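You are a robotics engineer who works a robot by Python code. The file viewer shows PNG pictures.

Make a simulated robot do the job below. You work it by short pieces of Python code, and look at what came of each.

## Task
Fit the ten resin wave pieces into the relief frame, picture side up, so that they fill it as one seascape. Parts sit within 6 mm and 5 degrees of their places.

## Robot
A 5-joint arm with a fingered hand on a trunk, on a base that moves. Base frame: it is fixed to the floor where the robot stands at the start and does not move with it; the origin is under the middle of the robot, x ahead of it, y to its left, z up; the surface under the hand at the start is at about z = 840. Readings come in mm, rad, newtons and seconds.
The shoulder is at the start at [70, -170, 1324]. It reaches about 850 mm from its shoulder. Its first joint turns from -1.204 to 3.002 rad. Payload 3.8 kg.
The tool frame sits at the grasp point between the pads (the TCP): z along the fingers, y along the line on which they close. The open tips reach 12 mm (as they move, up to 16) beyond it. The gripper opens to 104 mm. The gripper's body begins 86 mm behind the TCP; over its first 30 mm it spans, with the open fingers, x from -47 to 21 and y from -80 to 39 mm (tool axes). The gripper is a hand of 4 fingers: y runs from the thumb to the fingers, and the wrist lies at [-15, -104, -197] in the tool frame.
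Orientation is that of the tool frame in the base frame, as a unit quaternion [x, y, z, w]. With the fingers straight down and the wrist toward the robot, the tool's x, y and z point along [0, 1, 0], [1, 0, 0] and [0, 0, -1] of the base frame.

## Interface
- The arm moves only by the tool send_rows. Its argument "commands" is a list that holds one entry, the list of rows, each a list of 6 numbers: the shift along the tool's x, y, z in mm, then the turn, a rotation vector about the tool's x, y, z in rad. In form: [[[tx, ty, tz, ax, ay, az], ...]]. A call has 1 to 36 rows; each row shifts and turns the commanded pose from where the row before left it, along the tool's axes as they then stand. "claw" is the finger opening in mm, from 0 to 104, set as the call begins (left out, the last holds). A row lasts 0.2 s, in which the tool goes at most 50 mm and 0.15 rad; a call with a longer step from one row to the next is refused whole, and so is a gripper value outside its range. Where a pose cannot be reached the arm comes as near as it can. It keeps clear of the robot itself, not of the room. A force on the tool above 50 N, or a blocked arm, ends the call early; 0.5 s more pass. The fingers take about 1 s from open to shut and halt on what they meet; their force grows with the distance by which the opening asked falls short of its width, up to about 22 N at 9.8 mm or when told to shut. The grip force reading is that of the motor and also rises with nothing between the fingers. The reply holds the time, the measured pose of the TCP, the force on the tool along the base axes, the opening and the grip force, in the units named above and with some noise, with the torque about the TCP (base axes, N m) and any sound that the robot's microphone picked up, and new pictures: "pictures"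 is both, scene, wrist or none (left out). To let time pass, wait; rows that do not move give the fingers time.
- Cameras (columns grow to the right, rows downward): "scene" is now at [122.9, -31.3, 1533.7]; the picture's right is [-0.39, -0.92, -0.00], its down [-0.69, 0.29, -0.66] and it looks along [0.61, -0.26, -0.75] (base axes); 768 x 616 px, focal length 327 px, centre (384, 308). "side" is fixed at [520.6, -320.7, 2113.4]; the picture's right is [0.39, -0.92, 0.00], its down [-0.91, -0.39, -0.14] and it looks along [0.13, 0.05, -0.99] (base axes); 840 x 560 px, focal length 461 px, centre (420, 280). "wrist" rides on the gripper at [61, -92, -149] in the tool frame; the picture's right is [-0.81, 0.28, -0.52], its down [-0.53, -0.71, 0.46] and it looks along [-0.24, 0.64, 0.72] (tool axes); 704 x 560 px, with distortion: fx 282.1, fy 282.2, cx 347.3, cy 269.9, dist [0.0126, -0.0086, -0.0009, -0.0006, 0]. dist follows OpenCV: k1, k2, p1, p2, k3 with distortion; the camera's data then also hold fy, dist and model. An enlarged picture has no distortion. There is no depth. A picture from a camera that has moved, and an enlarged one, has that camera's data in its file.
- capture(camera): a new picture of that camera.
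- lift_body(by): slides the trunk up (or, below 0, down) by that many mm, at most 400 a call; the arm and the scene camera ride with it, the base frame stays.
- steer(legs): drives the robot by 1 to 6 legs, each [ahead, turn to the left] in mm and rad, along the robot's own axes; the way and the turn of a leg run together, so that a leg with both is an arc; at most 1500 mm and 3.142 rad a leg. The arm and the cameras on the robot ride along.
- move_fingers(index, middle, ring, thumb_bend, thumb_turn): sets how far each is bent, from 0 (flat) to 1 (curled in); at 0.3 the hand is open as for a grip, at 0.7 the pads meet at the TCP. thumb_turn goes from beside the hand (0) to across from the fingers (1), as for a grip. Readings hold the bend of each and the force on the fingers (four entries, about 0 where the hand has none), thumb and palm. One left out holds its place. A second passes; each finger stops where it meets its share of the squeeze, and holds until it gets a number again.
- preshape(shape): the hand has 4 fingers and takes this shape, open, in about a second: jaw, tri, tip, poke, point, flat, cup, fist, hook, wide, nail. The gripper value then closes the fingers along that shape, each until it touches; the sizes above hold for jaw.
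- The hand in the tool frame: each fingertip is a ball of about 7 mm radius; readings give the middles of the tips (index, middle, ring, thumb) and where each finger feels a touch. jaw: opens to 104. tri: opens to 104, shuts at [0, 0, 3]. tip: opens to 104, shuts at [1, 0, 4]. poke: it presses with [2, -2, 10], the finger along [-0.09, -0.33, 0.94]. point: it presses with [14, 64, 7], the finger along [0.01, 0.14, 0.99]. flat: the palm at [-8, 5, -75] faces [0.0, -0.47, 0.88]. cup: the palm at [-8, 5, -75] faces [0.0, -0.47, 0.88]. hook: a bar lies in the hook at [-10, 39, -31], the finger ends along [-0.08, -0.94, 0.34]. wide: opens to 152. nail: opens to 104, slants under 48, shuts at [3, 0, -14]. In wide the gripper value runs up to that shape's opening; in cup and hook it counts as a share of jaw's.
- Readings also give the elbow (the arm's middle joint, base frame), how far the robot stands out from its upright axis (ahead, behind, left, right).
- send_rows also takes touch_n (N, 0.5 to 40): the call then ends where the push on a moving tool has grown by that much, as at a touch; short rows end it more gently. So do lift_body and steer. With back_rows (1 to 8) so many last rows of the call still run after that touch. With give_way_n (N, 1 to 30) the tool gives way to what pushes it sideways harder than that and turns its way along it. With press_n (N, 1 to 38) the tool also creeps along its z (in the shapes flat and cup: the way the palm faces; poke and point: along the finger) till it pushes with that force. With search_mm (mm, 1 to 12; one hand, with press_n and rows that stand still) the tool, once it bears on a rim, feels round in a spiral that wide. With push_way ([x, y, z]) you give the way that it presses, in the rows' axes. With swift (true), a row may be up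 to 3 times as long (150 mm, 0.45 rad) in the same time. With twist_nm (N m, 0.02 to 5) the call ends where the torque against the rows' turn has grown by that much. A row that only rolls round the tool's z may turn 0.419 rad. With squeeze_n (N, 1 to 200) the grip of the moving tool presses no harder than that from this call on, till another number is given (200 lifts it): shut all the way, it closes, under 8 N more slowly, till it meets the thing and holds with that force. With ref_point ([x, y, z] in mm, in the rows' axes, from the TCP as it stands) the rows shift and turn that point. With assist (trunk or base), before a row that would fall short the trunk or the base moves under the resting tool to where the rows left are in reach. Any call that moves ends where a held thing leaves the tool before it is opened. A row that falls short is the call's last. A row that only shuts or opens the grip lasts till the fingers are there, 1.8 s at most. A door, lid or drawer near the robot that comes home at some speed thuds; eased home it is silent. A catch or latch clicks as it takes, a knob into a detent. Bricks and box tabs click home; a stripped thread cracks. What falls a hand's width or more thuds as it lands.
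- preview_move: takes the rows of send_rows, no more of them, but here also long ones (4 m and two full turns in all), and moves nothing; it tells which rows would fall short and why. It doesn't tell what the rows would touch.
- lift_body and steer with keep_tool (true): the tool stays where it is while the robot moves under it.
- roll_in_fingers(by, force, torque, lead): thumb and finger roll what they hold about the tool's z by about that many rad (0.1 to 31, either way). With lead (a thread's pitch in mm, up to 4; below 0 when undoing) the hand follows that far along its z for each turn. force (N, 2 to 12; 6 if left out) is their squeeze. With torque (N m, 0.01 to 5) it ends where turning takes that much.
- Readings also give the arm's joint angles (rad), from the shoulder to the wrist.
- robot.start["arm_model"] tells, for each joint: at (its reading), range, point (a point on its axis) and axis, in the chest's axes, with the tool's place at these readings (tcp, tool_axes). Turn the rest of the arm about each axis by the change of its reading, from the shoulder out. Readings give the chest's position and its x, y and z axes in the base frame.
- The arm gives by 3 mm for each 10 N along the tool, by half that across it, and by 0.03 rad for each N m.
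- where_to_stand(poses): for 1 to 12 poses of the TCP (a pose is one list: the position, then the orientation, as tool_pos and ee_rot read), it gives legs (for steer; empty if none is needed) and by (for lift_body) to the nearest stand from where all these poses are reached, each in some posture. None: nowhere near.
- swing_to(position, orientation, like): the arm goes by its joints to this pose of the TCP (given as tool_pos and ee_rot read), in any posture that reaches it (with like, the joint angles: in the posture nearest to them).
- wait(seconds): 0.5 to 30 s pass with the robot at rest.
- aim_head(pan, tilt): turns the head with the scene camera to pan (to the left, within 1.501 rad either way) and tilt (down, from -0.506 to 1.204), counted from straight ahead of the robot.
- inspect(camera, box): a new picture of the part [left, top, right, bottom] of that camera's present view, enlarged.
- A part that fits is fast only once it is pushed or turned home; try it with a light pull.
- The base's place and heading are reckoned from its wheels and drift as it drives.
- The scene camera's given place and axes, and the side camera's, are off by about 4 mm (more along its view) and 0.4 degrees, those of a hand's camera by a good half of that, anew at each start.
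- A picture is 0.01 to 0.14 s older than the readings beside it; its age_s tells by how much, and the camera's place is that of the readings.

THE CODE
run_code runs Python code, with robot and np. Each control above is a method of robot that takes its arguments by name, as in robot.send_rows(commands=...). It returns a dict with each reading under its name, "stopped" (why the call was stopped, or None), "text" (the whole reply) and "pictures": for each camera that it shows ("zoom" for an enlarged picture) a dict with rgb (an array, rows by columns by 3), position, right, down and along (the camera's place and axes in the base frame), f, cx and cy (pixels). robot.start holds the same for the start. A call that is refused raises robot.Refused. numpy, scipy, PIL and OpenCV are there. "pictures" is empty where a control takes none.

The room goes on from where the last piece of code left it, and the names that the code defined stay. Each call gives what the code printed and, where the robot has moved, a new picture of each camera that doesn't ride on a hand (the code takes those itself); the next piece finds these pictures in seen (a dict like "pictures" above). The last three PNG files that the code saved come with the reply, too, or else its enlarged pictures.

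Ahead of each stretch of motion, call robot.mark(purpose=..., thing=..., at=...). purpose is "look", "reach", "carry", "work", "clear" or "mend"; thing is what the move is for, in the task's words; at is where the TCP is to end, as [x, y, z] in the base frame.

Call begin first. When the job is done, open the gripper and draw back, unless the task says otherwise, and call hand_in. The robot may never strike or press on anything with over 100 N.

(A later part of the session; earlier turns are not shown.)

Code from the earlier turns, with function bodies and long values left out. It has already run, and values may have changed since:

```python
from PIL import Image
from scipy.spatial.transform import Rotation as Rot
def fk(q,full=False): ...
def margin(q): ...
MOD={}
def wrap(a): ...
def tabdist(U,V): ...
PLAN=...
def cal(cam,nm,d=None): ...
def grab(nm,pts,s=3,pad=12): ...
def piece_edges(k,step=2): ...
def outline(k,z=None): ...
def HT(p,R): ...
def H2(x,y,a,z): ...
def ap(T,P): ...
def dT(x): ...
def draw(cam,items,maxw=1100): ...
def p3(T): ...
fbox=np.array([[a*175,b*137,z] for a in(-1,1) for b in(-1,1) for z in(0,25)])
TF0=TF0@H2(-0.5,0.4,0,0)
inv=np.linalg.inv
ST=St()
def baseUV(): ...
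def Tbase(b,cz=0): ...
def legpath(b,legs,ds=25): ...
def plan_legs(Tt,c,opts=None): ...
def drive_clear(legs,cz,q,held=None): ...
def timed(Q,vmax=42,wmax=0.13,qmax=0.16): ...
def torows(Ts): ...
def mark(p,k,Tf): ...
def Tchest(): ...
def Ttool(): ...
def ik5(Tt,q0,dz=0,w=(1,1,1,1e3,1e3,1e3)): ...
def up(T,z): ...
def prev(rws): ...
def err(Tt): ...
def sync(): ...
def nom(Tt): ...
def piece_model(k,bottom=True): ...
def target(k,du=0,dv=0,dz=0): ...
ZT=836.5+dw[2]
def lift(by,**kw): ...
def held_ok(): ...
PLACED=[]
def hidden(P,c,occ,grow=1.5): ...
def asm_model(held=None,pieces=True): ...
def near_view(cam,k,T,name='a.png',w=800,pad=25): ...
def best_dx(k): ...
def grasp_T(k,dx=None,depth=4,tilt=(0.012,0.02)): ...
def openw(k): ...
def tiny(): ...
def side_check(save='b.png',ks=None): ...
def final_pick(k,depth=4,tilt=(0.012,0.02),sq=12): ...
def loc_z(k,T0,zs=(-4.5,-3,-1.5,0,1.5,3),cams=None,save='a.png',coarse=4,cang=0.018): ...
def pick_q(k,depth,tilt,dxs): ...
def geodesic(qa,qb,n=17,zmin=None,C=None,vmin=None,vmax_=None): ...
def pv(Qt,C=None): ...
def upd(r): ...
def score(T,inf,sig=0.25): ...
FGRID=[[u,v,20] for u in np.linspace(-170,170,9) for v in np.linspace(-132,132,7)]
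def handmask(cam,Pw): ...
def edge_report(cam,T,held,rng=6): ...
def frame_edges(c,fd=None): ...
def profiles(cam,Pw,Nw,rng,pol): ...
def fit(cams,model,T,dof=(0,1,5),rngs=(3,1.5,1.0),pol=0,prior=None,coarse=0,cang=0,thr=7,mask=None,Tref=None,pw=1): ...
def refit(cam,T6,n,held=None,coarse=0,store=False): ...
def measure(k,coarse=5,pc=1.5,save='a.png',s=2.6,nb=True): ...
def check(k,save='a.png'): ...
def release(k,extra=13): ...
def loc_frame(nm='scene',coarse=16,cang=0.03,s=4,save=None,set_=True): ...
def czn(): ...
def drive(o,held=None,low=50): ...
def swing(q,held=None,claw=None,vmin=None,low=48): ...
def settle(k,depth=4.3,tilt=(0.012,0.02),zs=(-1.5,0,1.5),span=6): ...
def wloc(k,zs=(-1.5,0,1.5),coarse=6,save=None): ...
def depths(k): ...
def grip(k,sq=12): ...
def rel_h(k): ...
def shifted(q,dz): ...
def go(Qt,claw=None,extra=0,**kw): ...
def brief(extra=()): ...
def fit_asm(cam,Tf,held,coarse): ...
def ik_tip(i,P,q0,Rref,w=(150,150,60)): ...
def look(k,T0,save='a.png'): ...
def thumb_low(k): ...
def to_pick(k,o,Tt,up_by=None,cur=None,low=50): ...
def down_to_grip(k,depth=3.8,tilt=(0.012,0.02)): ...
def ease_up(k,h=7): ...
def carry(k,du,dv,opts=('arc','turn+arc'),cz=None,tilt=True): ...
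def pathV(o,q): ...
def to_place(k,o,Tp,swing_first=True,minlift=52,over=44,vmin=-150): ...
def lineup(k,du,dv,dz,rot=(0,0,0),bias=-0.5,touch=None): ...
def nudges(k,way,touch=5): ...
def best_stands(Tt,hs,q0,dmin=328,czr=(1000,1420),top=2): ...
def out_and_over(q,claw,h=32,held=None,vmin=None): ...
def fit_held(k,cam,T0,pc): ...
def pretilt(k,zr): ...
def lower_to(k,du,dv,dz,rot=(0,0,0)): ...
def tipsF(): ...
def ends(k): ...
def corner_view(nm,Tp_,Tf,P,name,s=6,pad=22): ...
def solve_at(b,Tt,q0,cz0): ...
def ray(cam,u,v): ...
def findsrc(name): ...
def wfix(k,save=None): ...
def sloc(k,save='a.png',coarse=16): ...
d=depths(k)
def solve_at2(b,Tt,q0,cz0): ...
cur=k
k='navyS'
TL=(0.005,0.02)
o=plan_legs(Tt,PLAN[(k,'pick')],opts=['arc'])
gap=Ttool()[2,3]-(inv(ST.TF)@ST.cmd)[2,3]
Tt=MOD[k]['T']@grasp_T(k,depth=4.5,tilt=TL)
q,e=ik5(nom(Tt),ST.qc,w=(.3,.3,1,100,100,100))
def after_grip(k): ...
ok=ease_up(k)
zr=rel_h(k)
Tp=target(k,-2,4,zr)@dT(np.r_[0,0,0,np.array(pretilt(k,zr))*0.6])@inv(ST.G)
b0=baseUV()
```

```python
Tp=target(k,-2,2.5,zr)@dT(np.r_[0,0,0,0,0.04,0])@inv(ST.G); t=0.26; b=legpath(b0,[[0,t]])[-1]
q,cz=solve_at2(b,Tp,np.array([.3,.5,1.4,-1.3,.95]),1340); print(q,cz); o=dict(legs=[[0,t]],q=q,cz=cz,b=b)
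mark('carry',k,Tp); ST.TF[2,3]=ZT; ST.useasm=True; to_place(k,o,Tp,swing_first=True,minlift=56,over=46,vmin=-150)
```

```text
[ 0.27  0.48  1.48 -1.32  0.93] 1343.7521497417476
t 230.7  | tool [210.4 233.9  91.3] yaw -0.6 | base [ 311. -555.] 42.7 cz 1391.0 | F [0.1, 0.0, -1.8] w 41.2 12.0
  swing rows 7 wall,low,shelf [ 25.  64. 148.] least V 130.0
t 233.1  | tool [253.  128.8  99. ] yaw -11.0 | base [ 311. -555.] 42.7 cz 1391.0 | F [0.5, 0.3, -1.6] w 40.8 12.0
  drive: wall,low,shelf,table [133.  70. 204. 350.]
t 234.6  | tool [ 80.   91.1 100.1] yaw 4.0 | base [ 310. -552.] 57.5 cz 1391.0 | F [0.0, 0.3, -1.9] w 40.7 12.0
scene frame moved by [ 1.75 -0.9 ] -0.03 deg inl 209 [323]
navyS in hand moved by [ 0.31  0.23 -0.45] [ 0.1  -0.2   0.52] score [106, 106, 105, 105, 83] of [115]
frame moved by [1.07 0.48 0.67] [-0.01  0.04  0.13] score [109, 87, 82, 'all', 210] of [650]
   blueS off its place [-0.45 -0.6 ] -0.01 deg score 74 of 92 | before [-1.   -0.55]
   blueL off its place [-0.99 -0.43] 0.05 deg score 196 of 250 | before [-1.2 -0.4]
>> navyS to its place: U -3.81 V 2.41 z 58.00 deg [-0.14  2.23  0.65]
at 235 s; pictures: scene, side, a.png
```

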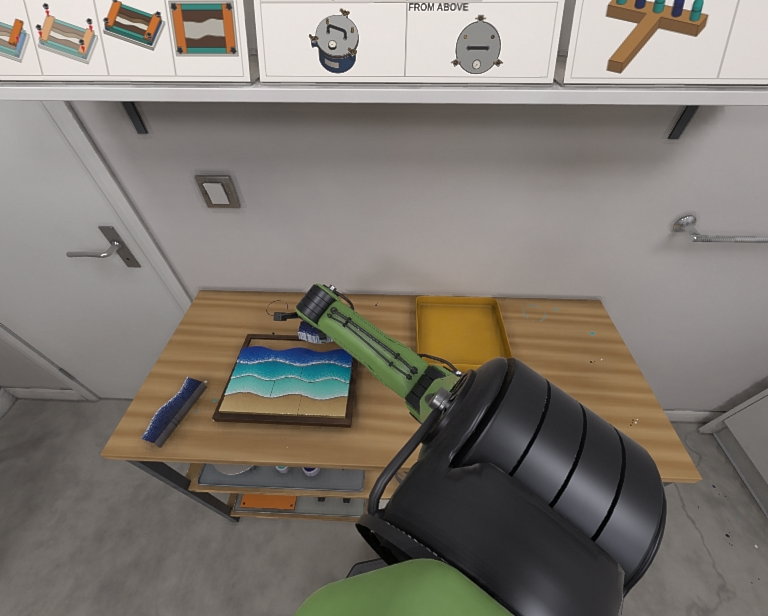

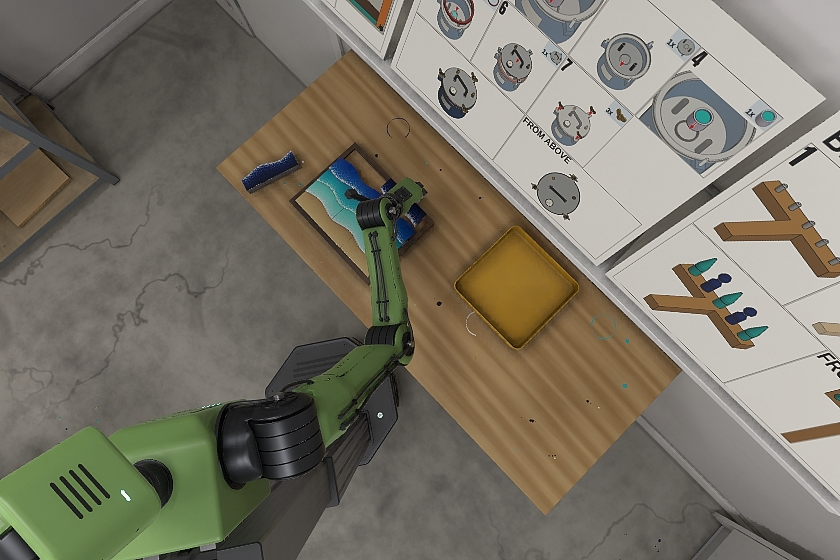

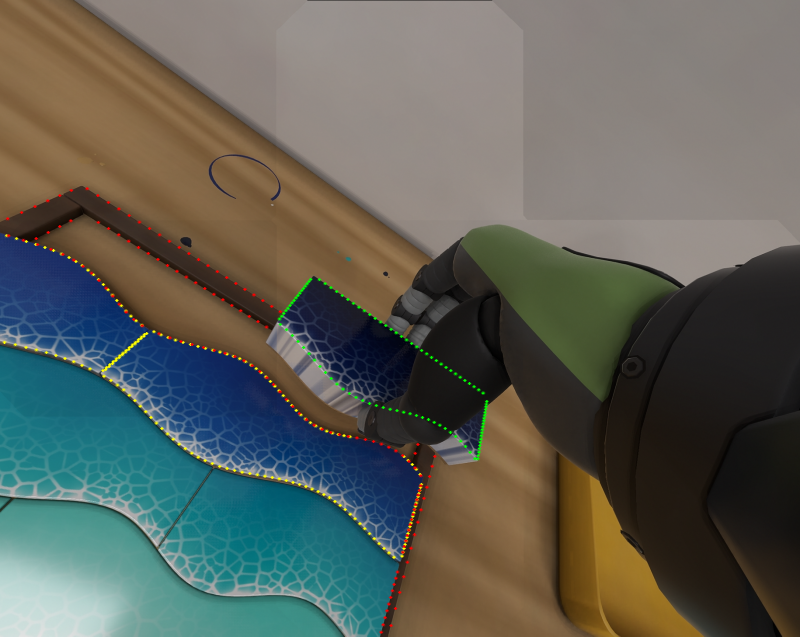

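```python
lower_to(k,-2.0,3.2,14.3,rot=(0,0.04,0)); measure(k); print(tipsF(),rel_h(k)); ends(k)
```

```text
exact: height after arm 62.0 trunk -47.7 [ 0.26  0.49  1.51 -1.34  0.94]
t 235.4  | tool [ 80.   91.6 103.1] yaw 3.2 | base [ 306. -552.] 57.4 cz 1391.0 | F [-0.3, -0.2, -0.7] w 40.7 11.8
t 236.6  | tool [80.5 91.5 56.1] yaw 3.2 | base [ 306. -552.] 57.4 cz 1343.0 | F [0.0, -0.3, -1.8] w 40.7 12.2
navyS in hand moved by [-0.06 -0.16  0.1 ] [-0.1   0.12  0.03] score [96, 96, 94] of [114]
frame moved by [-1.44  0.62 -1.34] [ 0.04  0.06 -0.01] score [96, 96, 95, 'all', 140] of [626]
   blueS off its place [ 0.16 -0.85] -0.42 deg score 50 of 74 | before [-1.   -0.55]
   blueL off its place [-0.75 -0.89] 0.09 deg score 112 of 239 | before [-1.2 -0.4]
>> navyS to its place: U 0.69 V 1.90 z 16.07 deg [-0.08  2.24 -0.01]
[[ 73.6 116.8  39.9]
 [ 91.1 117.7  39.2]
 [107.6 117.3  42. ]
 [ 83.   59.2  40.2]] 11.921993249767608
  bottom corners [[13.7, 74.2, 18.7], [13.7, 111.6, 18.6], [150.1, 67.6, 13.4], [150.1, 111.6, 13.3]]
at 237 s; pictures: scene, side, a.png
```

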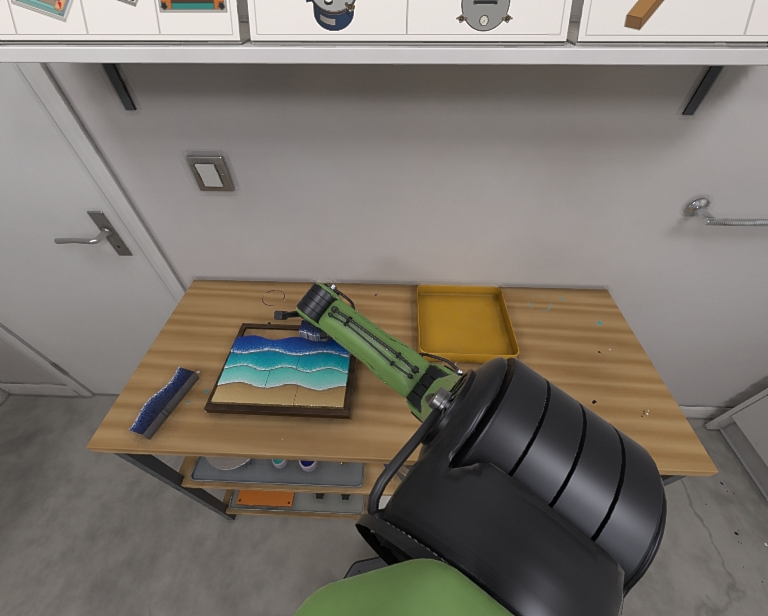

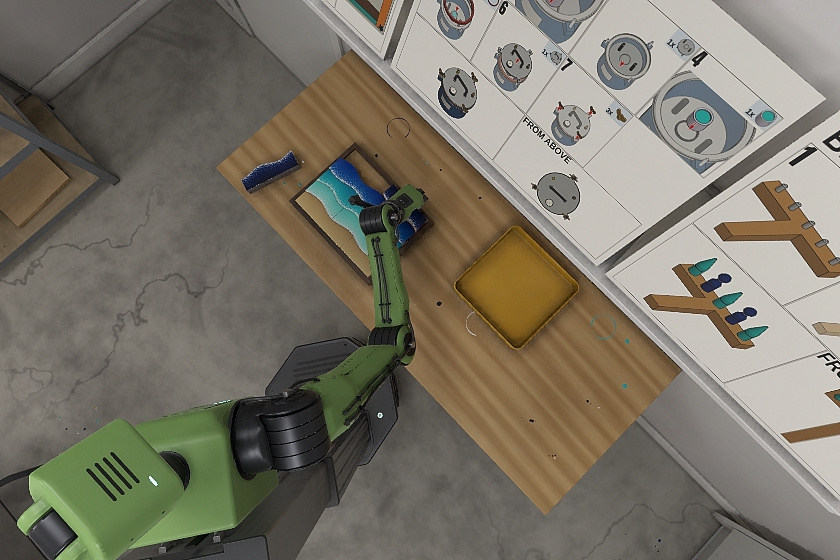

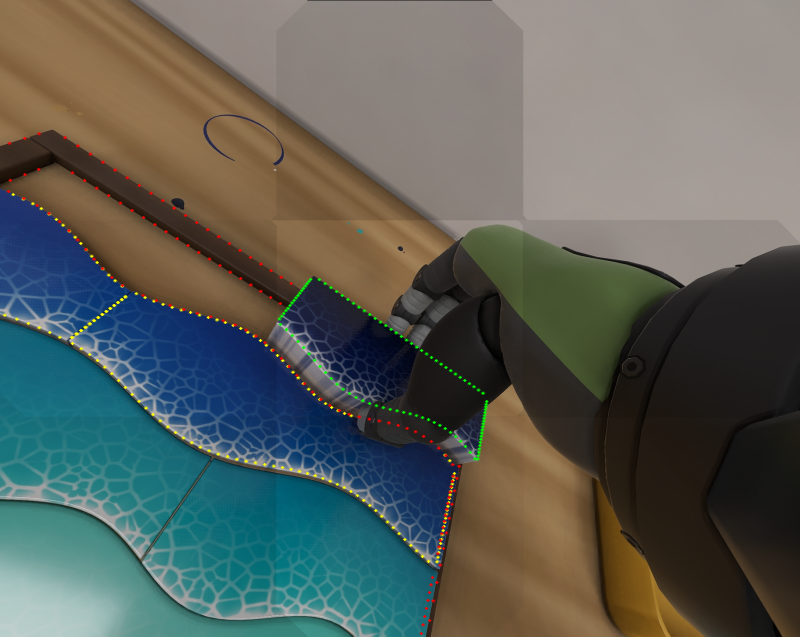

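```python
cam=ST.cam; Tpw=ST.T6@ST.rel
def all_model(cam,T6,held):
    c=ap(inv(T6),cam['position']); Ps=[];Ns=[]
    P,N=asm_model(held,False)(c); Ps.append(P); Ns.append(N)
    for n in PLACED:
        if MOD[n]['row']<2: continue
        P,N=piece_edges(n); P=ap(MOD[n]['T'],P); N=N@MOD[n]['T'][:3,:3].T
        kp=~hidden(P,c,[(j,MOD[j]['T']) for j in PLACED if j!=n]+([held] if held else []),0.3); Ps.append(P[kp]); Ns.append(N[kp])
    return np.vstack(Ps),np.vstack(Ns)
def refine(k):
    cam=ST.cam; Tpw=ST.T6@ST.rel; mod=all_model(cam,ST.T6,(k,ST.rel)); out=[]
    for z in (-2,-1,0,1,2):
        T,inf=fit([cam],mod,ST.T6@H2(0,0,0,z),coarse=3,cang=0.006,rngs=(1.0,),mask=handmask)
        T,inf=fit([cam],mod,T,dof=range(6),prior=(5,5,3,.004,.004,.1),rngs=(1.0,0.7),mask=handmask); out.append((score(T,inf),T)); r=inv(T)@Tpw
        print(z,round(score(T,inf)),inf['of'],(r[:3,3]-target(k)[:3,3]).round(2),np.degrees(Rot.from_matrix(r[:3,:3]).as_rotvec()).round(2))
    T6=max(out,key=lambda t:t[0])[1]; ST.T6=T6; ST.rel=inv(T6)@Tpw; Tl=H2(*p3(T6),T6[2,3]); pt=np.r_[ST.rel[:2,3],20]; Tl[:3,3]+=ap(T6,pt)-ap(Tl,pt); ST.TF=Tl
    Image.fromarray(draw(cam,[(ap(T6,mod[0][::2]),(255,0,0))],1100)).save('a.png')
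refine(k); ends(k); print(tipsF())
```

```text
-2 283 [1048] [ 1.12  0.48 18.11] [-0.49  1.88 -0.37]
-1 329 [1050] [-0.01  2.3  15.69] [-0.34  2.14 -0.04]
0 330 [1050] [ 0.2   2.36 15.56] [-0.45  2.27  0.01]
1 424 [1050] [-1.28  3.1  14.46] [-0.03  2.11  0.01]
2 443 [1050] [-0.84  3.22 13.96] [-0.02  2.34  0.09]
  bottom corners [[12.2, 75.4, 16.7], [12.2, 112.8, 16.7], [148.6, 69.1, 11.1], [148.6, 113.1, 11.1]]
[[ 72.1 118.1  37.8]
 [ 89.5 119.1  37.1]
 [106.  118.6  39.9]
 [ 81.5  60.5  38.1]]
at 237 s; pictures: a.png
```

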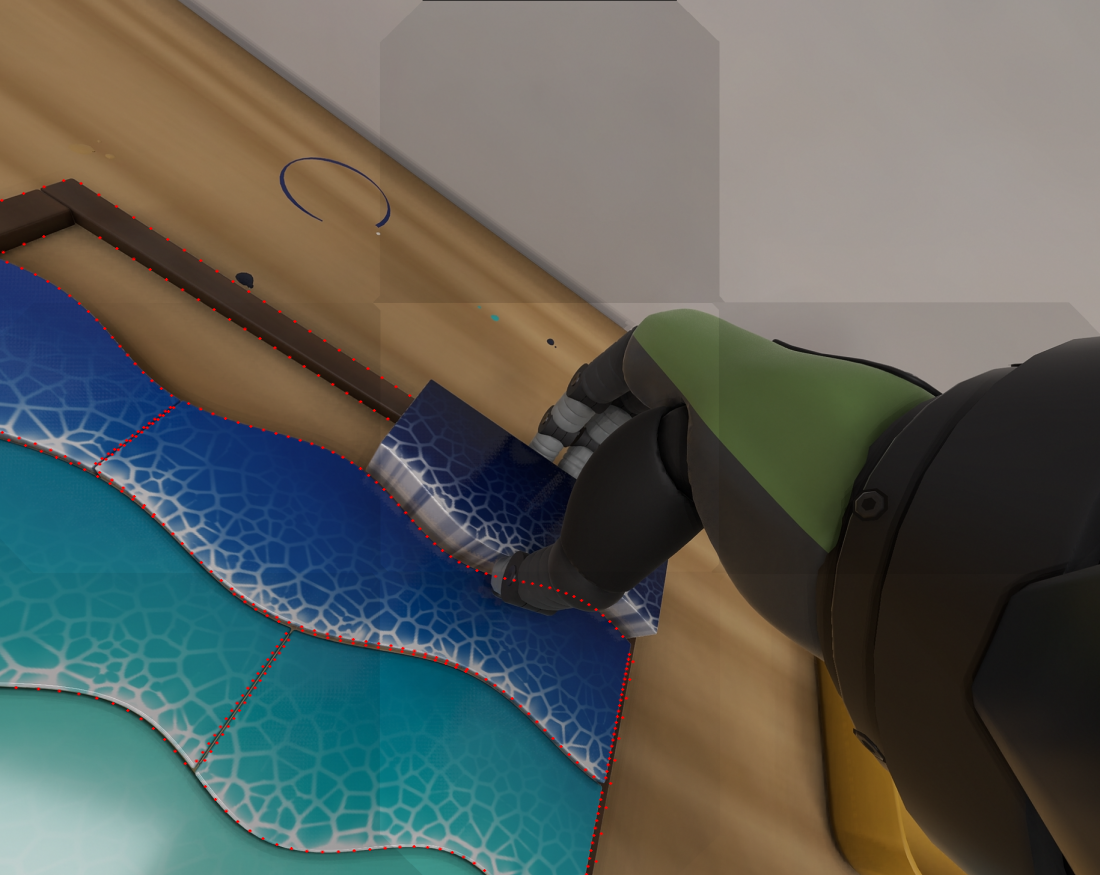

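```python
nudges(k,[(-1.2,0.5,13.5,(0,0.045,0)),(-1.0,0.2,12.5,(0,0.078,0))],touch=4); ST.useasm=False; measure(k,save=None); refine(k); ends(k); print(tipsF())
```

```text
left over [0. 0. 0.] [-0.1  0.   0. ]
  left over [-0.5 -0.3 -0.2] [ 1.  -0.2 -0.1]
t 237.7  | tool [80.  89.5 54.4] yaw 3.1 | base [ 307. -551.] 57.5 cz 1343.0 | F [1.8, -0.2, -1.4] w 40.7 11.9
   [8.3, 2.6, 1.7, 0.0, 11.4, 0.0]
navyS in hand moved by [0.1  0.39 0.06] [ 1.53 -0.24 -0.  ] score [103, 103, 98] of [115]
frame moved by [-2.21  1.8  -1.24] [ 0.   -0.   -0.03] score [98, 92, 92] of [243]
   blueS off its place [ 0.3  -0.98] -0.46 deg score 49 of 77 | before [-1.   -0.55]
   blueL off its place [-0.6  -1.07] 0.11 deg score 102 of 231 | before [-1.2 -0.4]
>> navyS to its place: U 0.22 V -0.45 z 14.38 deg [ 2.47  3.86 -0.1 ]
-2 323 [1043] [-0.34  0.45 14.45] [1.93 3.77 0.08]
-1 318 [1043] [-0.63  0.84 13.86] [2.   3.92 0.18]
0 367 [1044] [-2.67  0.95 13.22] [2.26 3.72 0.  ]
1 423 [1044] [-1.95  1.06 12.4 ] [2.32 3.95 0.01]
2 461 [1044] [-1.59  1.09 12.06] [ 2.44  3.98 -0.02]
  bottom corners [[11.5, 73.4, 16.0], [11.6, 110.7, 17.6], [147.7, 66.9, 6.2], [147.8, 110.9, 8.1]]
[[ 72.  115.2  36.4]
 [ 89.4 116.2  35.3]
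 [106.  115.6  37.5]
 [ 81.3  57.6  35.5]]
at 238 s; pictures: scene, side, a.png
```

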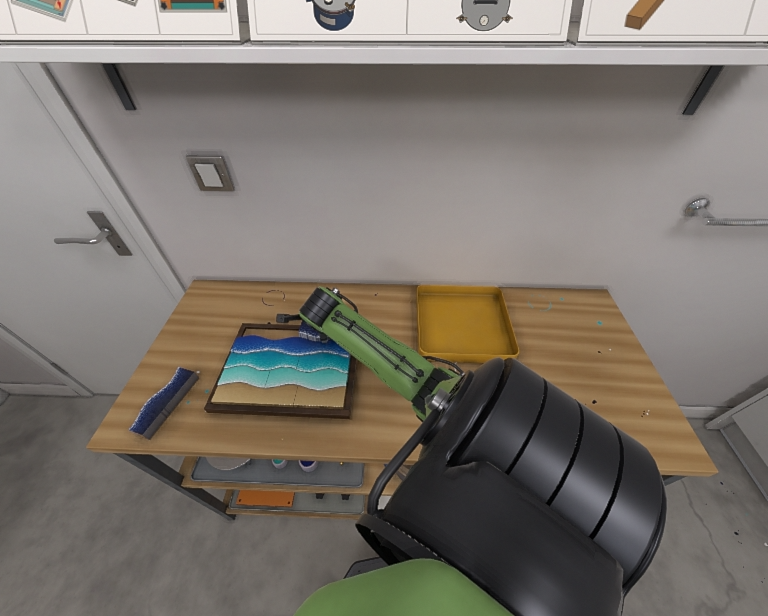

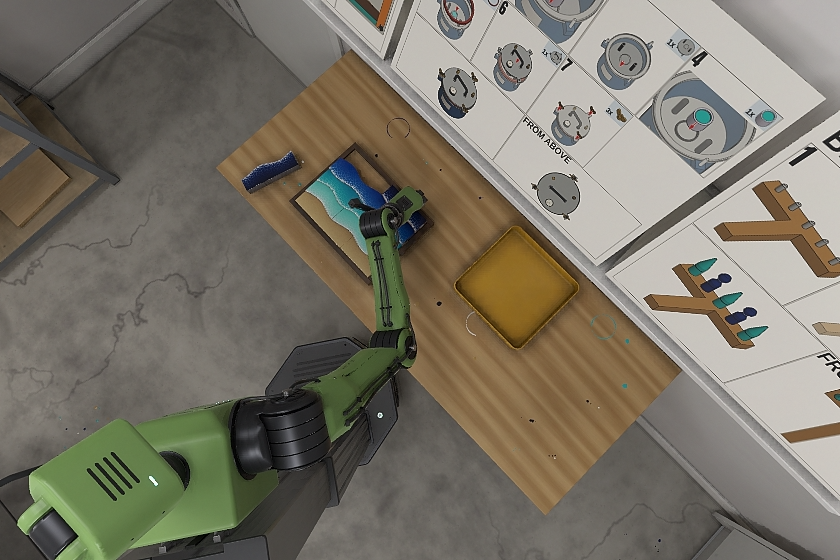

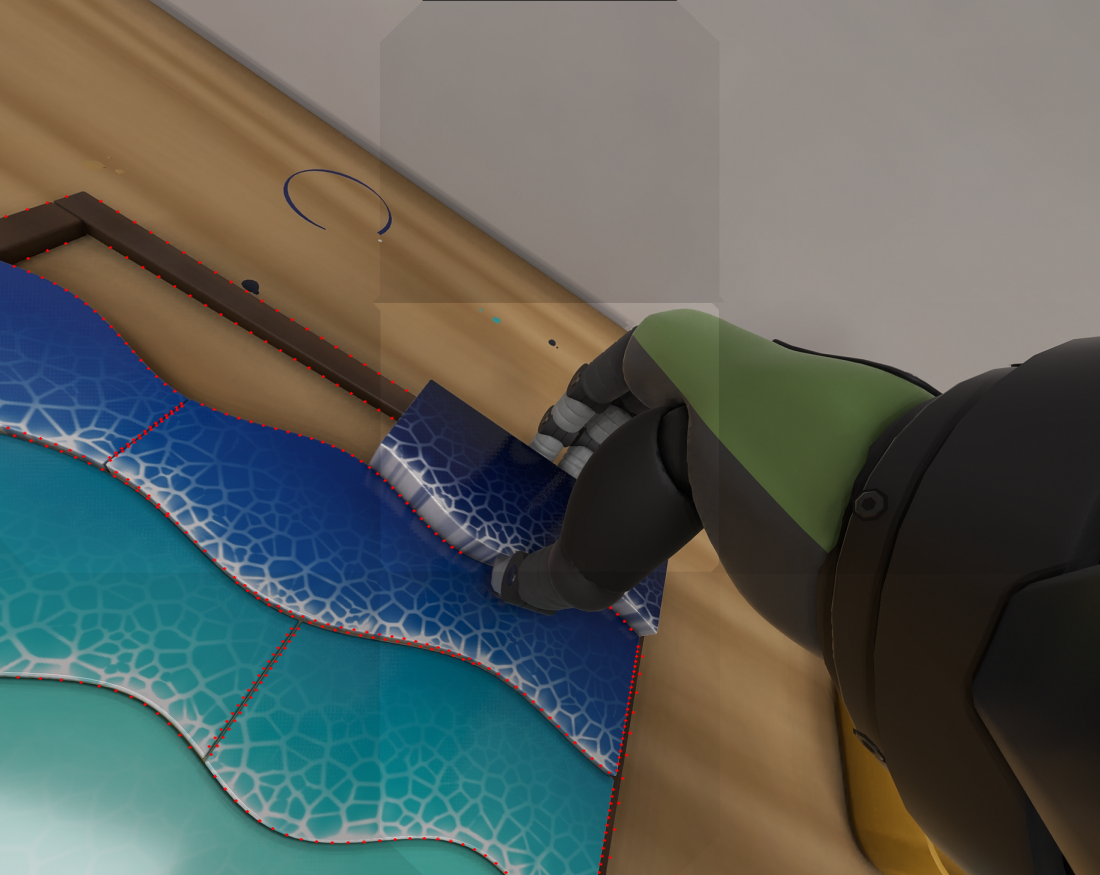

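```python
nudges(k,[(-1.2,-0.2,12.4,(0.025,0.07,0))],touch=4); measure(k,save=None); refine(k); ends(k); print(tipsF()); near_view(ST.cam,k,ST.T6@ST.rel,'a.png',pad=60)
```

```text
left over [-0.4 -0.2 -0.2] [ 0.8 -0.2 -0.1]
t 238.2  | tool [80.3 89.3 53.2] yaw 3.2 | base [ 309. -551.] 57.6 cz 1343.0 | F [1.3, 0.3, -1.5] w 40.7 12.7
   [8.2, 2.6, 1.6, 0.1, 11.5, 0.0]
navyS in hand moved by [ 0.04  0.18 -0.15] [ 0.18 -0.14 -0.13] score [102, 102, 102] of [115]
frame moved by [-1.67  1.39 -2.36] [-0.   -0.01  0.07] score [94, 93, 93] of [243]
   blueS off its place [ 0.24 -0.95] -0.46 deg score 49 of 77 | before [-1.   -0.55]
   blueL off its place [-0.65 -0.99] 0.12 deg score 102 of 234 | before [-1.2 -0.4]
>> navyS to its place: U 0.22 V -0.15 z 14.18 deg [ 2.64  3.7  -0.22]
-2 281 [1046] [ 0.7  -1.57 16.14] [ 2.21  3.4  -0.56]
-1 332 [1047] [-0.59  1.14 13.72] [2.24 3.67 0.04]
0 366 [1048] [-2.61  1.2  13.04] [ 2.44  3.59 -0.11]
1 425 [1048] [-1.82  1.27 12.18] [ 2.57  3.75 -0.16]
2 462 [1048] [-1.53  1.32 11.88] [ 2.62  3.84 -0.15]
  bottom corners [[11.6, 73.7, 15.6], [11.7, 111.1, 17.3], [147.7, 67.0, 6.2], [147.9, 110.9, 8.2]]
[[ 72.  115.2  36.4]
 [ 89.4 116.2  35.3]
 [106.  115.7  37.5]
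 [ 81.3  57.7  35.5]]
at 238 s; pictures: scene, side, a.png
```

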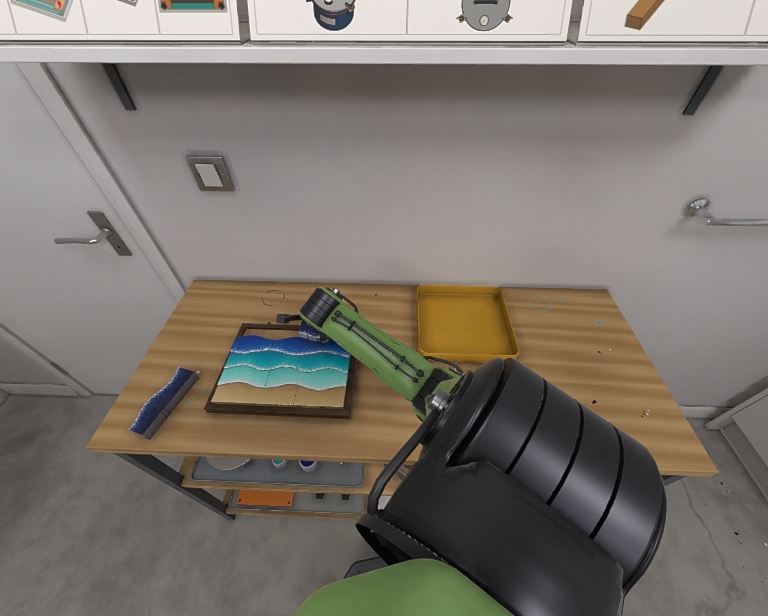

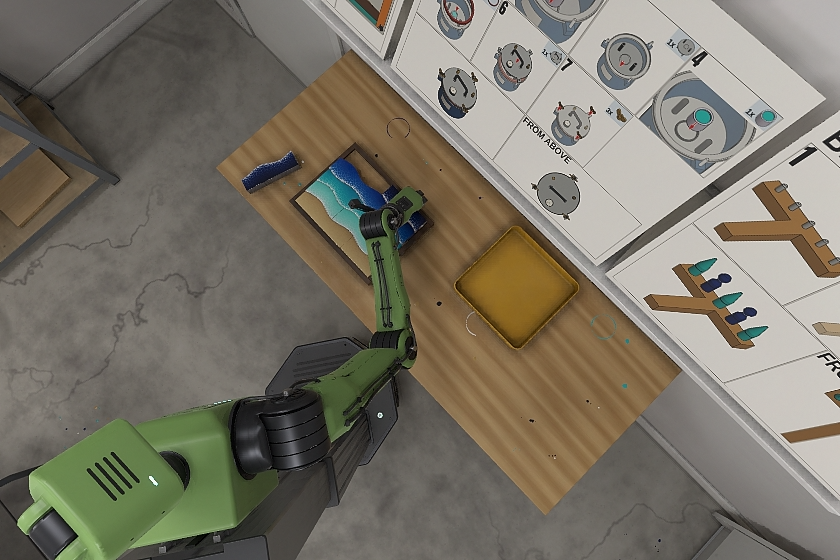

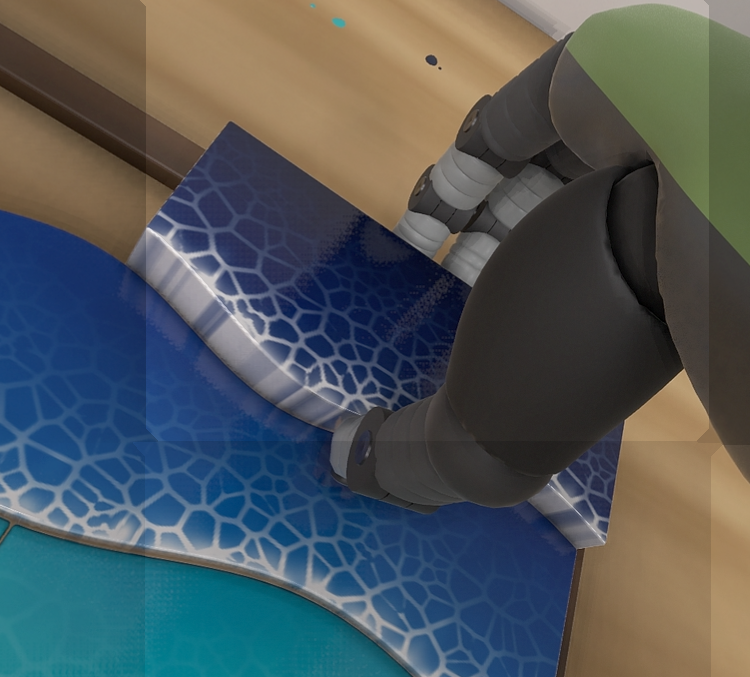

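```python
cam=grab('side',ap(TF0,fbox),s=6,pad=4); Tf,inf=fit([cam],asm_model((k,ST.rel),False),TF0,pol=1,coarse=2,cang=0.0); print(p3(inv(TF0)@Tf),inf['inl'])
T,inf=fit([cam],piece_edges(k),Tf@ST.rel,coarse=2,cang=0.0,rngs=(1.0,0.8),dof=(0,1)); print((inv(Tf)@T)[:3,3]-target(k)[:3,3],inf['inl'],inf['of'])
for n_ in('blueL','blueS'):
    T2,inf=fit([cam],piece_edges(n_),Tf@MOD[n_]['T'],coarse=1.5,cang=0.006,rngs=(1.0,0.8)); print(n_,(inv(Tf)@T2)[:3,3]-target(n_)[:3,3],inf['inl'],inf['of'])
cam2=grab('side',ap(Tf@ST.rel,outline(k)),s=6,pad=8); c2=dict(cam2); c2['rgb']=(255*(cam2['rgb']/255.)**.6).astype(np.uint8)
Image.fromarray(draw(c2,[(ap(Tf@ST.rel,piece_edges(k)[0][::3]),(255,0,0))],900)).save('a.png')
```

```text
[0.09 0.17 0.  ] 224
[-1.08  0.36 11.81] 145 [208]
blueL [-1.03 -1.04 -0.  ] 179 [269]
blueS [-1.06 -0.89 -0.  ] 152 [163]
at 238 s; pictures: a.png
```

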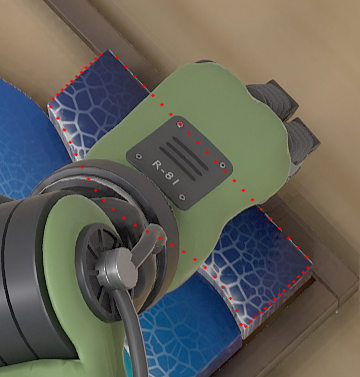

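```python
MOD['blueL']['T']=target('blueL',-1.05,-0.8); MOD['blueS']['T']=target('blueS',-1.0,-0.75)
mark('clear',k,up(Ttool(),40)); upd(robot.send_rows(commands=[[[0]*6]],claw=56)); brief(['finger forces'])
def seat(k):
    ST.cam=cam=grab('wrist',ap(ST.TF,FGRID),s=2.6,pad=10); mod=all_model(cam,ST.TF,(k,target(k))); out=[]
    for z in (-1.5,0,1.5):
        T,inf=fit([cam],mod,ST.TF@H2(0,0,0,z),coarse=3,cang=0.006,rngs=(1.0,),mask=handmask)
        T,inf=fit([cam],mod,T,dof=range(6),prior=(5,5,3,.004,.004,.1),rngs=(1.0,0.7),mask=handmask); out.append((score(T,inf),T))
    T6=max(out,key=lambda t:t[0])[1]; print([round(a) for a,_ in out]); pm=piece_edges(k)
    T,inf=fit([cam],pm,T6@target(k,0,0.8),coarse=2.5,cang=0.018,rngs=(1.0,0.7),mask=handmask); i0=score(T,inf)
    Tf,inf=fit([cam],pm,T,dof=range(6),prior=(5,5,2,.03,.03,.1),rngs=(2,1.2,0.8,0.6),mask=handmask)
    for nm,t,n in(('flat',T,i0),('free',Tf,score(Tf,inf))):
        rel=inv(T6)@t; print('>>',k,nm,rel[:3,3]-target(k)[:3,3],np.degrees(Rot.from_matrix(rel[:3,:3]).as_rotvec()),'score',round(n),inf['of'])
    MOD[k]['T']=inv(T6)@T; near_view(cam,k,T,'a.png',pad=50)
seat(k)
```

```text
t 239.5  | tool [80.1 87.2 53. ] yaw 3.4 | base [ 309. -551.] 57.6 cz 1343.0 | F [-0.5, 0.2, 0.2] w 56.0 0.0
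    finger forces [0.0, 0.1, 0.0, 0.1, 0.0, 0.0]
[348, 424, 405]
>> navyS flat [-1.23  0.78  0.  ] [-0.    0.   -0.22] score 86 [129]
>> navyS free [-0.99  1.04  0.36] [ 1.82 -0.7  -0.56] score 115 [129]
at 239 s; pictures: scene, side, a.png
```

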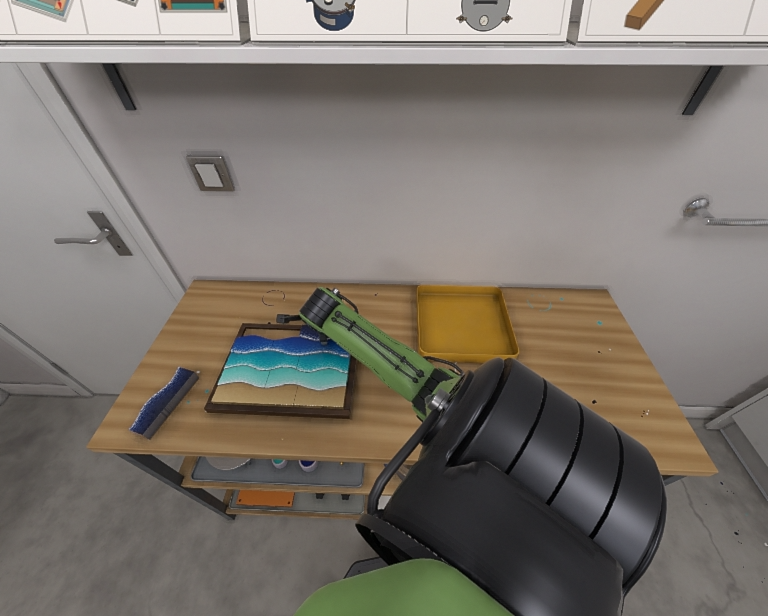

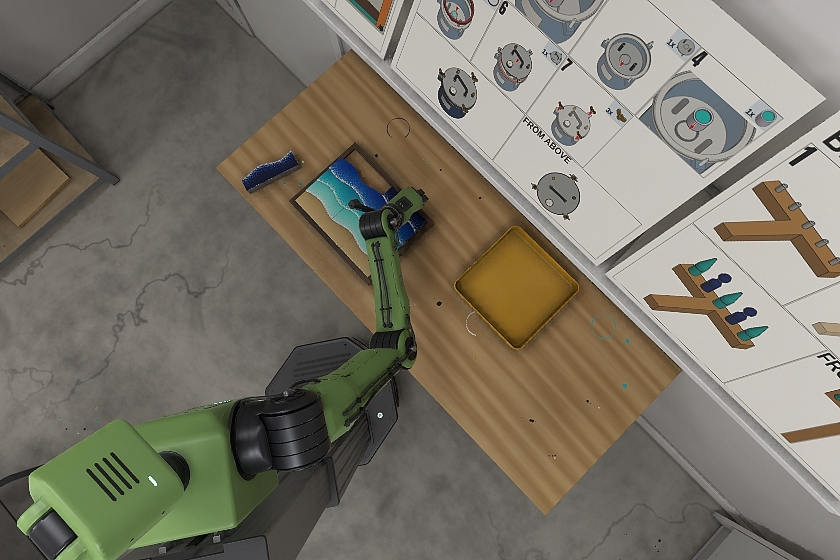

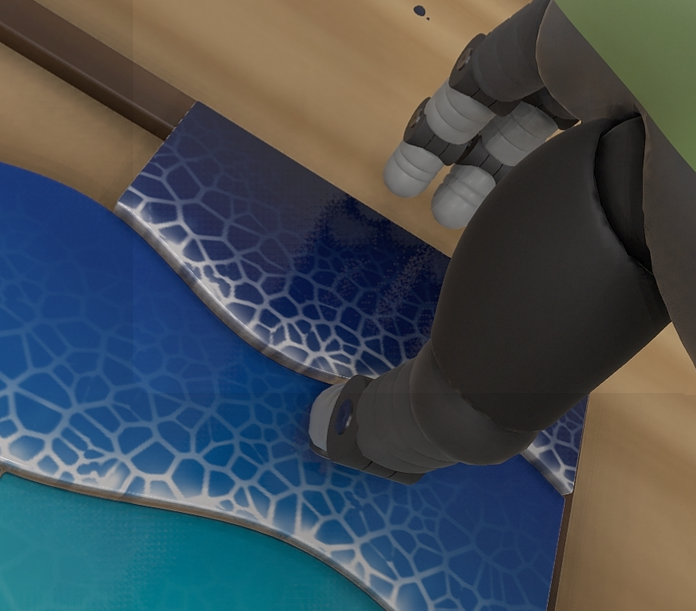

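```python
PLACED.append(k); cur=k; k='navyL'; m=MOD[k]; print(p3(m['T']),m['xs'][[0,-1]],m['side'],openw(k),m['cen'],PLAN[(k,'pick')])
for x in range(-15,36,5): print(x, np.interp(x,m['xs'],m['lo']).round(1), np.interp(x,m['xs'],m['hi']).round(1), np.degrees(np.arctan((np.interp(x+1,m['xs'],m['lo'])-np.interp(x-1,m['xs'],m['lo']))/2)).round(0))
cs=cal(robot.capture(camera='side')['pictures']['side'],'side')
def onfloor(c_,uv,TFx,z=0):
    d=ray(c_,np.array(uv,float)); p=c_['position']+d*(z-c_['position'][2])/d[2]; return ap(inv(TFx),p)[:2].round()
for uv in [(118,182),(20,268),(60,462),(228,180)]: print(uv,onfloor(cs,uv,TF0))
G=grasp_T(k,depth=4.4,tilt=TL); Tt=m['T']@G
res=[]
for h in range(0,90,10):
    for U in range(-760,-250,40):
        for V in range(-820,-520,40):
            b=np.array([U,V,np.radians(h)]); bear=np.arctan2(-(Tt[0,3]-U),Tt[1,3]-V); rel=wrap(bear-b[2]); dist=np.hypot(Tt[0,3]-U,Tt[1,3]-V)
            if not(-1.5<rel<-.6 and 520<dist<860): continue
            s=solve_at(b,Tt,np.array([.35,.8,.9,-1.5,2.1]),1380)
            if s[0]<.01 and s[2]<1435 and s[1][2]>.45: res.append((round(margin(s[1]),2),h,U,V,s[1],s[2]))
for r_ in sorted([r_ for r_ in res if r_[0]>.2],key=lambda t:-t[2])[:14]: print(r_)
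tiny()
```

```text
[-264.68 -109.55   -1.84] [-80.93  80.57] 0 68.0 [-68.57  88.5 ] [-657.73 -702.92    0.43 1398.89    0.61 -130.    375.   -605.   -527.89    1.74    0.43    0.39    0.66    0.78   -1.5     1.9 ]
-15 -20.3 21.5 -18.0
-10 -22.0 21.5 -19.0
-5 -23.7 21.5 -18.0
0 -25.3 21.5 -17.0
5 -26.7 21.5 -13.0
10 -27.6 21.5 -8.0
15 -28.1 21.5 -2.0
20 -27.9 21.5 4.0
25 -27.4 21.5 9.0
30 -26.4 21.5 12.0
35 -25.2 21.5 15.0
(118, 182) [-1176.  -657.]
(20, 268) [-1164. -1250.]
(60, 462) [ -342. -1644.]
(228, 180) [-820. -268.]
(np.float64(0.29), 50, -320, -780, array([ 0.55,  0.58,  0.65, -1.72,  2.28]), 1388)
(np.float64(0.3), 50, -360, -820, array([ 0.64,  0.68,  0.57, -1.71,  2.16]), 1340)
(np.float64(0.21), 40, -440, -780, array([ 0.48,  0.63,  0.88, -1.8 ,  2.12]), 1347)
(np.float64(0.35), 40, -440, -740, array([ 0.38,  0.56,  0.82, -1.66,  2.21]), 1420)
(np.float64(0.41), 40, -480, -780, array([ 0.5 ,  0.65,  0.65, -1.6 ,  2.09]), 1386)
(np.float64(0.25), 30, -520, -660, array([ 0.15,  0.53,  1.2 , -1.76,  2.17]), 1422)
(np.float64(0.35), 40, -520, -820, array([ 0.63,  0.77,  0.62, -1.66,  1.95]), 1308)
(np.float64(0.44), 40, -520, -780, array([ 0.54,  0.68,  0.47, -1.44,  2.05]), 1400)
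(np.float64(0.28), 30, -560, -740, array([ 0.4 ,  0.64,  0.97, -1.73,  2.  ]), 1357)
(np.float64(0.4), 30, -560, -700, array([ 0.29,  0.59,  0.93, -1.61,  2.09]), 1423)
(np.float64(0.44), 40, -560, -820, array([ 0.66,  0.81,  0.47, -1.53,  1.9 ]), 1315)
(np.float64(0.22), 20, -600, -580, array([-0.02,  0.55,  1.46, -1.79,  2.1 ]), 1410)
(np.float64(0.27), 20, -600, -540, array([-0.13,  0.54,  1.52, -1.74,  2.17]), 1433)
(np.float64(0.24), 30, -600, -780, array([ 0.55,  0.75,  0.89, -1.77,  1.86]), 1282)
at 239 s; pictures: a.png
```

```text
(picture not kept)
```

```python
Tp=target(k,0,2,11.5)@G
def stands(T_,hs,Us,Vs,q0,mm=.27):
    out=[]
    for h in hs:
        for U in Us:
            for V in Vs:
                if tabdist(U,V)<326: continue
                b=np.array([U,V,np.radians(h)]); bear=np.arctan2(-(T_[0,3]-U),T_[1,3]-V); rel=wrap(bear-b[2]); dist=np.hypot(T_[0,3]-U,T_[1,3]-V)
                if not(-1.35<rel<-.25 and 520<dist<860): continue
                s=solve_at(b,T_,np.array(q0),1360)
                if s[0]<.01 and 1150<s[2]<1432 and s[1][2]>.5 and margin(s[1])>mm: out.append((b,s[1],s[2]))
    return out
PK=stands(Tt,range(10,71,5),range(-720,-120,30),range(-880,-520,30),[.45,.6,.8,-1.6,2.15]); print(len(PK))
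PLc=stands(Tp,range(-10,75,5),range(-600,260,25),range(-710,-530,25),[.3,.4,1.3,-1.3,.7],.4); print(len(PLc))
for h in range(-10,75,5):
    L=[p for p in PLc if abs(np.degrees(p[0][2])-h)<.1]; print(h,[(int(p[0][0]),int(p[0][1]),p[2]) for p in L][:7], L[0][1] if L else '')
for h in range(10,71,5):
    L=[p for p in PK if abs(np.degrees(p[0][2])-h)<.1]; print(h,[(int(p[0][0]),int(p[0][1]),p[2]) for p in L][-6:])
tiny()
```

```text
65
212
-10 [] 
-5 [] 
0 [] 
5 [] 
10 [] 
15 [(-150, -560, 1429), (-125, -635, 1262), (-125, -610, 1246), (-125, -585, 1219)] [ 0.37  0.14  1.18 -0.92  0.26]
20 [(-125, -560, 1411), (-100, -710, 1282), (-100, -685, 1313), (-100, -660, 1321), (-100, -635, 1315), (-100, -610, 1301), (-100, -585, 1280)] [ 0.32  0.2   1.3  -1.01  0.35]
25 [(-100, -585, 1425), (-100, -560, 1404), (-75, -710, 1323), (-75, -685, 1347), (-75, -660, 1353), (-75, -635, 1347), (-75, -610, 1333)] [ 0.36  0.25  1.17 -0.94  0.43]
30 [(-75, -585, 1425), (-75, -560, 1403), (-50, -710, 1350), (-50, -685, 1372), (-50, -660, 1377), (-50, -635, 1370), (-50, -610, 1356)] [ 0.32  0.3   1.21 -0.96  0.52]
35 [(-50, -585, 1428), (-50, -560, 1407), (-25, -685, 1392), (-25, -660, 1397), (-25, -635, 1390), (-25, -610, 1376), (-25, -585, 1357)] [ 0.28  0.35  1.23 -0.97  0.61]
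40 [(-25, -560, 1413), (-25, -535, 1389), (0, -685, 1409), (0, -660, 1414), (0, -635, 1408), (0, -610, 1394), (0, -585, 1376)] [ 0.16  0.41  1.42 -1.09  0.74]
45 [(0, -560, 1422), (0, -535, 1398), (25, -685, 1423), (25, -660, 1430), (25, -635, 1424), (25, -610, 1412), (25, -585, 1394)] [ 0.13  0.45  1.41 -1.07  0.84]
50 [(25, -535, 1410), (50, -610, 1429), (50, -585, 1412), (50, -560, 1391), (50, -535, 1368), (75, -685, 1395), (75, -660, 1399)] [ 0.03  0.5   1.55 -1.17  0.97]
55 [(50, -535, 1423), (75, -585, 1430), (75, -560, 1411), (75, -535, 1388), (100, -685, 1411), (100, -660, 1420), (100, -635, 1416)] [-0.    0.54  1.51 -1.14  1.07]
60 [(100, -560, 1430), (100, -535, 1409), (125, -610, 1428), (125, -585, 1414), (125, -560, 1396), (125, -535, 1374), (150, -685, 1387)] [ 0.09  0.55  1.34 -1.1   1.09]
65 [(125, -535, 1430), (150, -560, 1421), (150, -535, 1401), (175, -660, 1416), (175, -635, 1420), (175, -610, 1415), (175, -585, 1403)] [ 0.01  0.59  1.42 -1.16  1.22]
70 [(175, -535, 1427), (200, -585, 1430), (200, -560, 1416), (200, -535, 1398), (225, -660, 1394), (225, -635, 1404), (225, -610, 1403)] [ 0.05  0.6   1.36 -1.18  1.27]
10 [(-720, -580, 1379), (-720, -550, 1413)]
15 [(-720, -640, 1382), (-720, -610, 1423), (-690, -640, 1356), (-690, -610, 1400), (-660, -580, 1401), (-660, -550, 1426)]
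20 [(-690, -700, 1343), (-690, -670, 1399), (-660, -670, 1378), (-660, -640, 1420), (-630, -640, 1390), (-630, -610, 1423)]
25 [(-660, -730, 1355), (-660, -700, 1410), (-630, -730, 1337), (-630, -700, 1396), (-600, -700, 1369), (-600, -670, 1413)]
30 [(-630, -730, 1412), (-600, -760, 1345), (-600, -730, 1404), (-570, -730, 1386), (-570, -700, 1431), (-540, -700, 1402)]
35 [(-570, -760, 1401), (-540, -790, 1321), (-540, -760, 1390), (-510, -760, 1368), (-510, -730, 1419), (-480, -700, 1426)]
40 [(-540, -820, 1314), (-510, -820, 1302), (-510, -790, 1379), (-480, -790, 1365), (-480, -760, 1420), (-450, -760, 1399)]
45 [(-450, -820, 1342), (-420, -790, 1390), (-390, -760, 1419), (-360, -730, 1429)]
50 [(-360, -820, 1340), (-330, -790, 1379), (-330, -760, 1430)]
55 [(-270, -790, 1382), (-240, -760, 1403)]
60 []
65 []
70 []
at 239 s; pictures: a.png
```

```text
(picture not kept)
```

```python
for U,V,h in [(-270,-775,54),(-300,-775,52),(-320,-770,50),(-330,-765,49),(-290,-760,51),(-340,-750,47)]:
    s=solve_at(np.array([U,V,np.radians(h)]),Tt,np.array([.45,.6,.8,-1.6,2.15]),1400); print(U,V,h,round(s[0],2),s[1:],round(margin(s[1]),2))
def tst(b0,b1,back=False):
    d=b1[:2]-b0[:2]; hd=np.arctan2(-d[0],d[1]); L=np.hypot(*d)
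    if back: hd=wrap(hd+np.pi); L=-L
    return [[0,round(float(wrap(hd-b0[2])),4)],[round(float(L),1),0],[0,round(float(wrap(b1[2]-hd)),4)]]
b1=np.array([-320,-770,np.radians(50)]); legs=tst(baseUV(),b1); print(legs,legpath(baseUV(),legs)[-1]); print(drive_clear(legs,1450,ST.q))
print([tuple((Tbase(b,1450)@HT(*fk(ST.q)))[:3,3].round().astype(int).tolist()) for b in legpath(baseUV(),legs)[::6]])
print(robot.where_to_stand(poses=[list((ST.TF@Tt)[:3,3])+list(Rot.from_matrix((ST.TF@Tt)[:3,:3]).as_quat())])['text'][:400]); tiny()
```

```text
-270 -775 54 0.0 (array([ 0.59,  0.56,  0.56, -1.69,  2.34]), 1398) 0.32
-300 -775 52 0.0 (array([ 0.56,  0.57,  0.57, -1.67,  2.31]), 1403) 0.34
-320 -770 50 0.0 (array([ 0.53,  0.56,  0.63, -1.68,  2.3 ]), 1406) 0.33
-330 -765 49 0.0 (array([ 0.51,  0.55,  0.66, -1.68,  2.3 ]), 1410) 0.33
-290 -760 51 0.0 (array([ 0.51,  0.53,  0.7 , -1.75,  2.34]), 1403) 0.26
-340 -750 47 0.0 (array([ 0.45,  0.53,  0.78, -1.73,  2.31]), 1413) 0.28
[[0, 0.8998], [666.0, 0], [0, -1.0332]] [-320.03 -770.04    0.87]
[170. 144. 146. 345.]
[(80, 87, 160), (-68, 12, 160), (-193, -96, 160), (-289, -232, 160), (-381, -351, 160), (-526, -401, 160), (-671, -452, 160), (-817, -502, 160), (-962, -553, 160), (-889, -402, 160), (-781, -274, 160), (-645, -176, 160), (-489, -114, 160)]
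legs: None
by: None
at 239 s; pictures: scene, side, a.png
```

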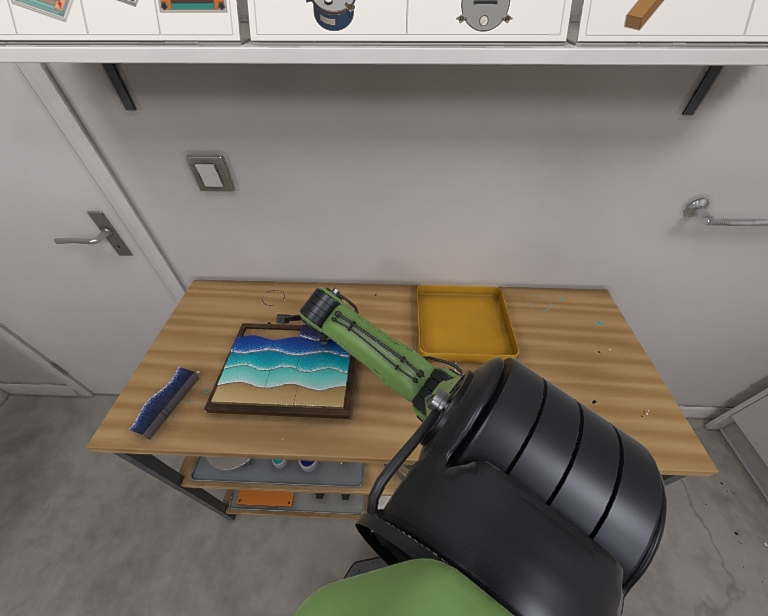

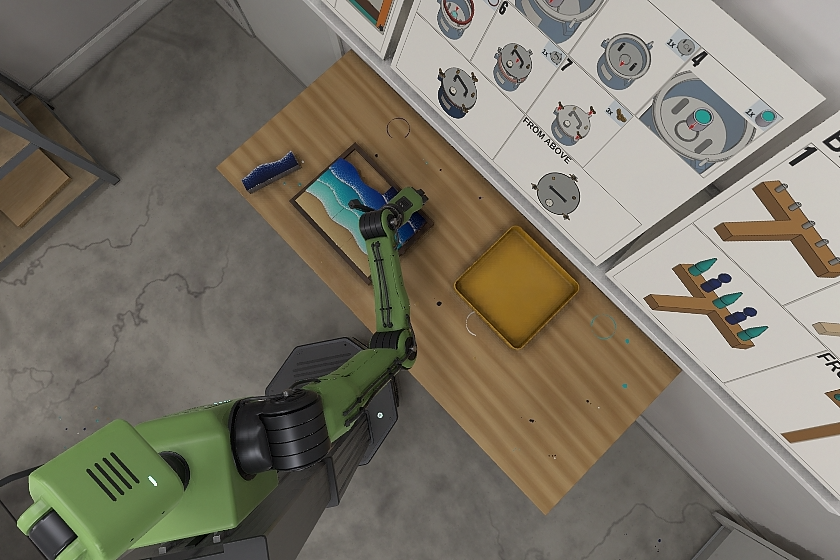

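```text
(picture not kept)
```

```python
sync()
for qq in ([0.53,0.56,0.63,-1.68,2.3],[0.59,0.56,0.56,-1.69,2.34],[0.5,0.55,0.7,-1.8,2.38],[0.39,0.66,0.78,-1.5,1.9]):
    Qt=timed(geodesic(ST.qc,np.array(qq),11,C=Tchest()))
    print(qq,len(Qt),[dz for dz in(-5,-3,-1.5,0,1.5,3,5) if prev(torows([ST.cmd]+[ST.chest@shifted(q,dz) for q in Qt[1:]])).startswith('every row')])
tiny()
```

```text
[0.53, 0.56, 0.63, -1.68, 2.3] 17 [-5, -3, -1.5, 0, 1.5, 3, 5]
[0.59, 0.56, 0.56, -1.69, 2.34] 18 [-5, -3, -1.5, 0, 1.5, 3, 5]
[0.5, 0.55, 0.7, -1.8, 2.38] 18 [-5, -3, -1.5, 0, 1.5, 3, 5]
[0.39, 0.66, 0.78, -1.5, 1.9] 14 [-5, -3, -1.5, 0, 1.5, 3, 5]
at 239 s; pictures: scene, side, a.png
```

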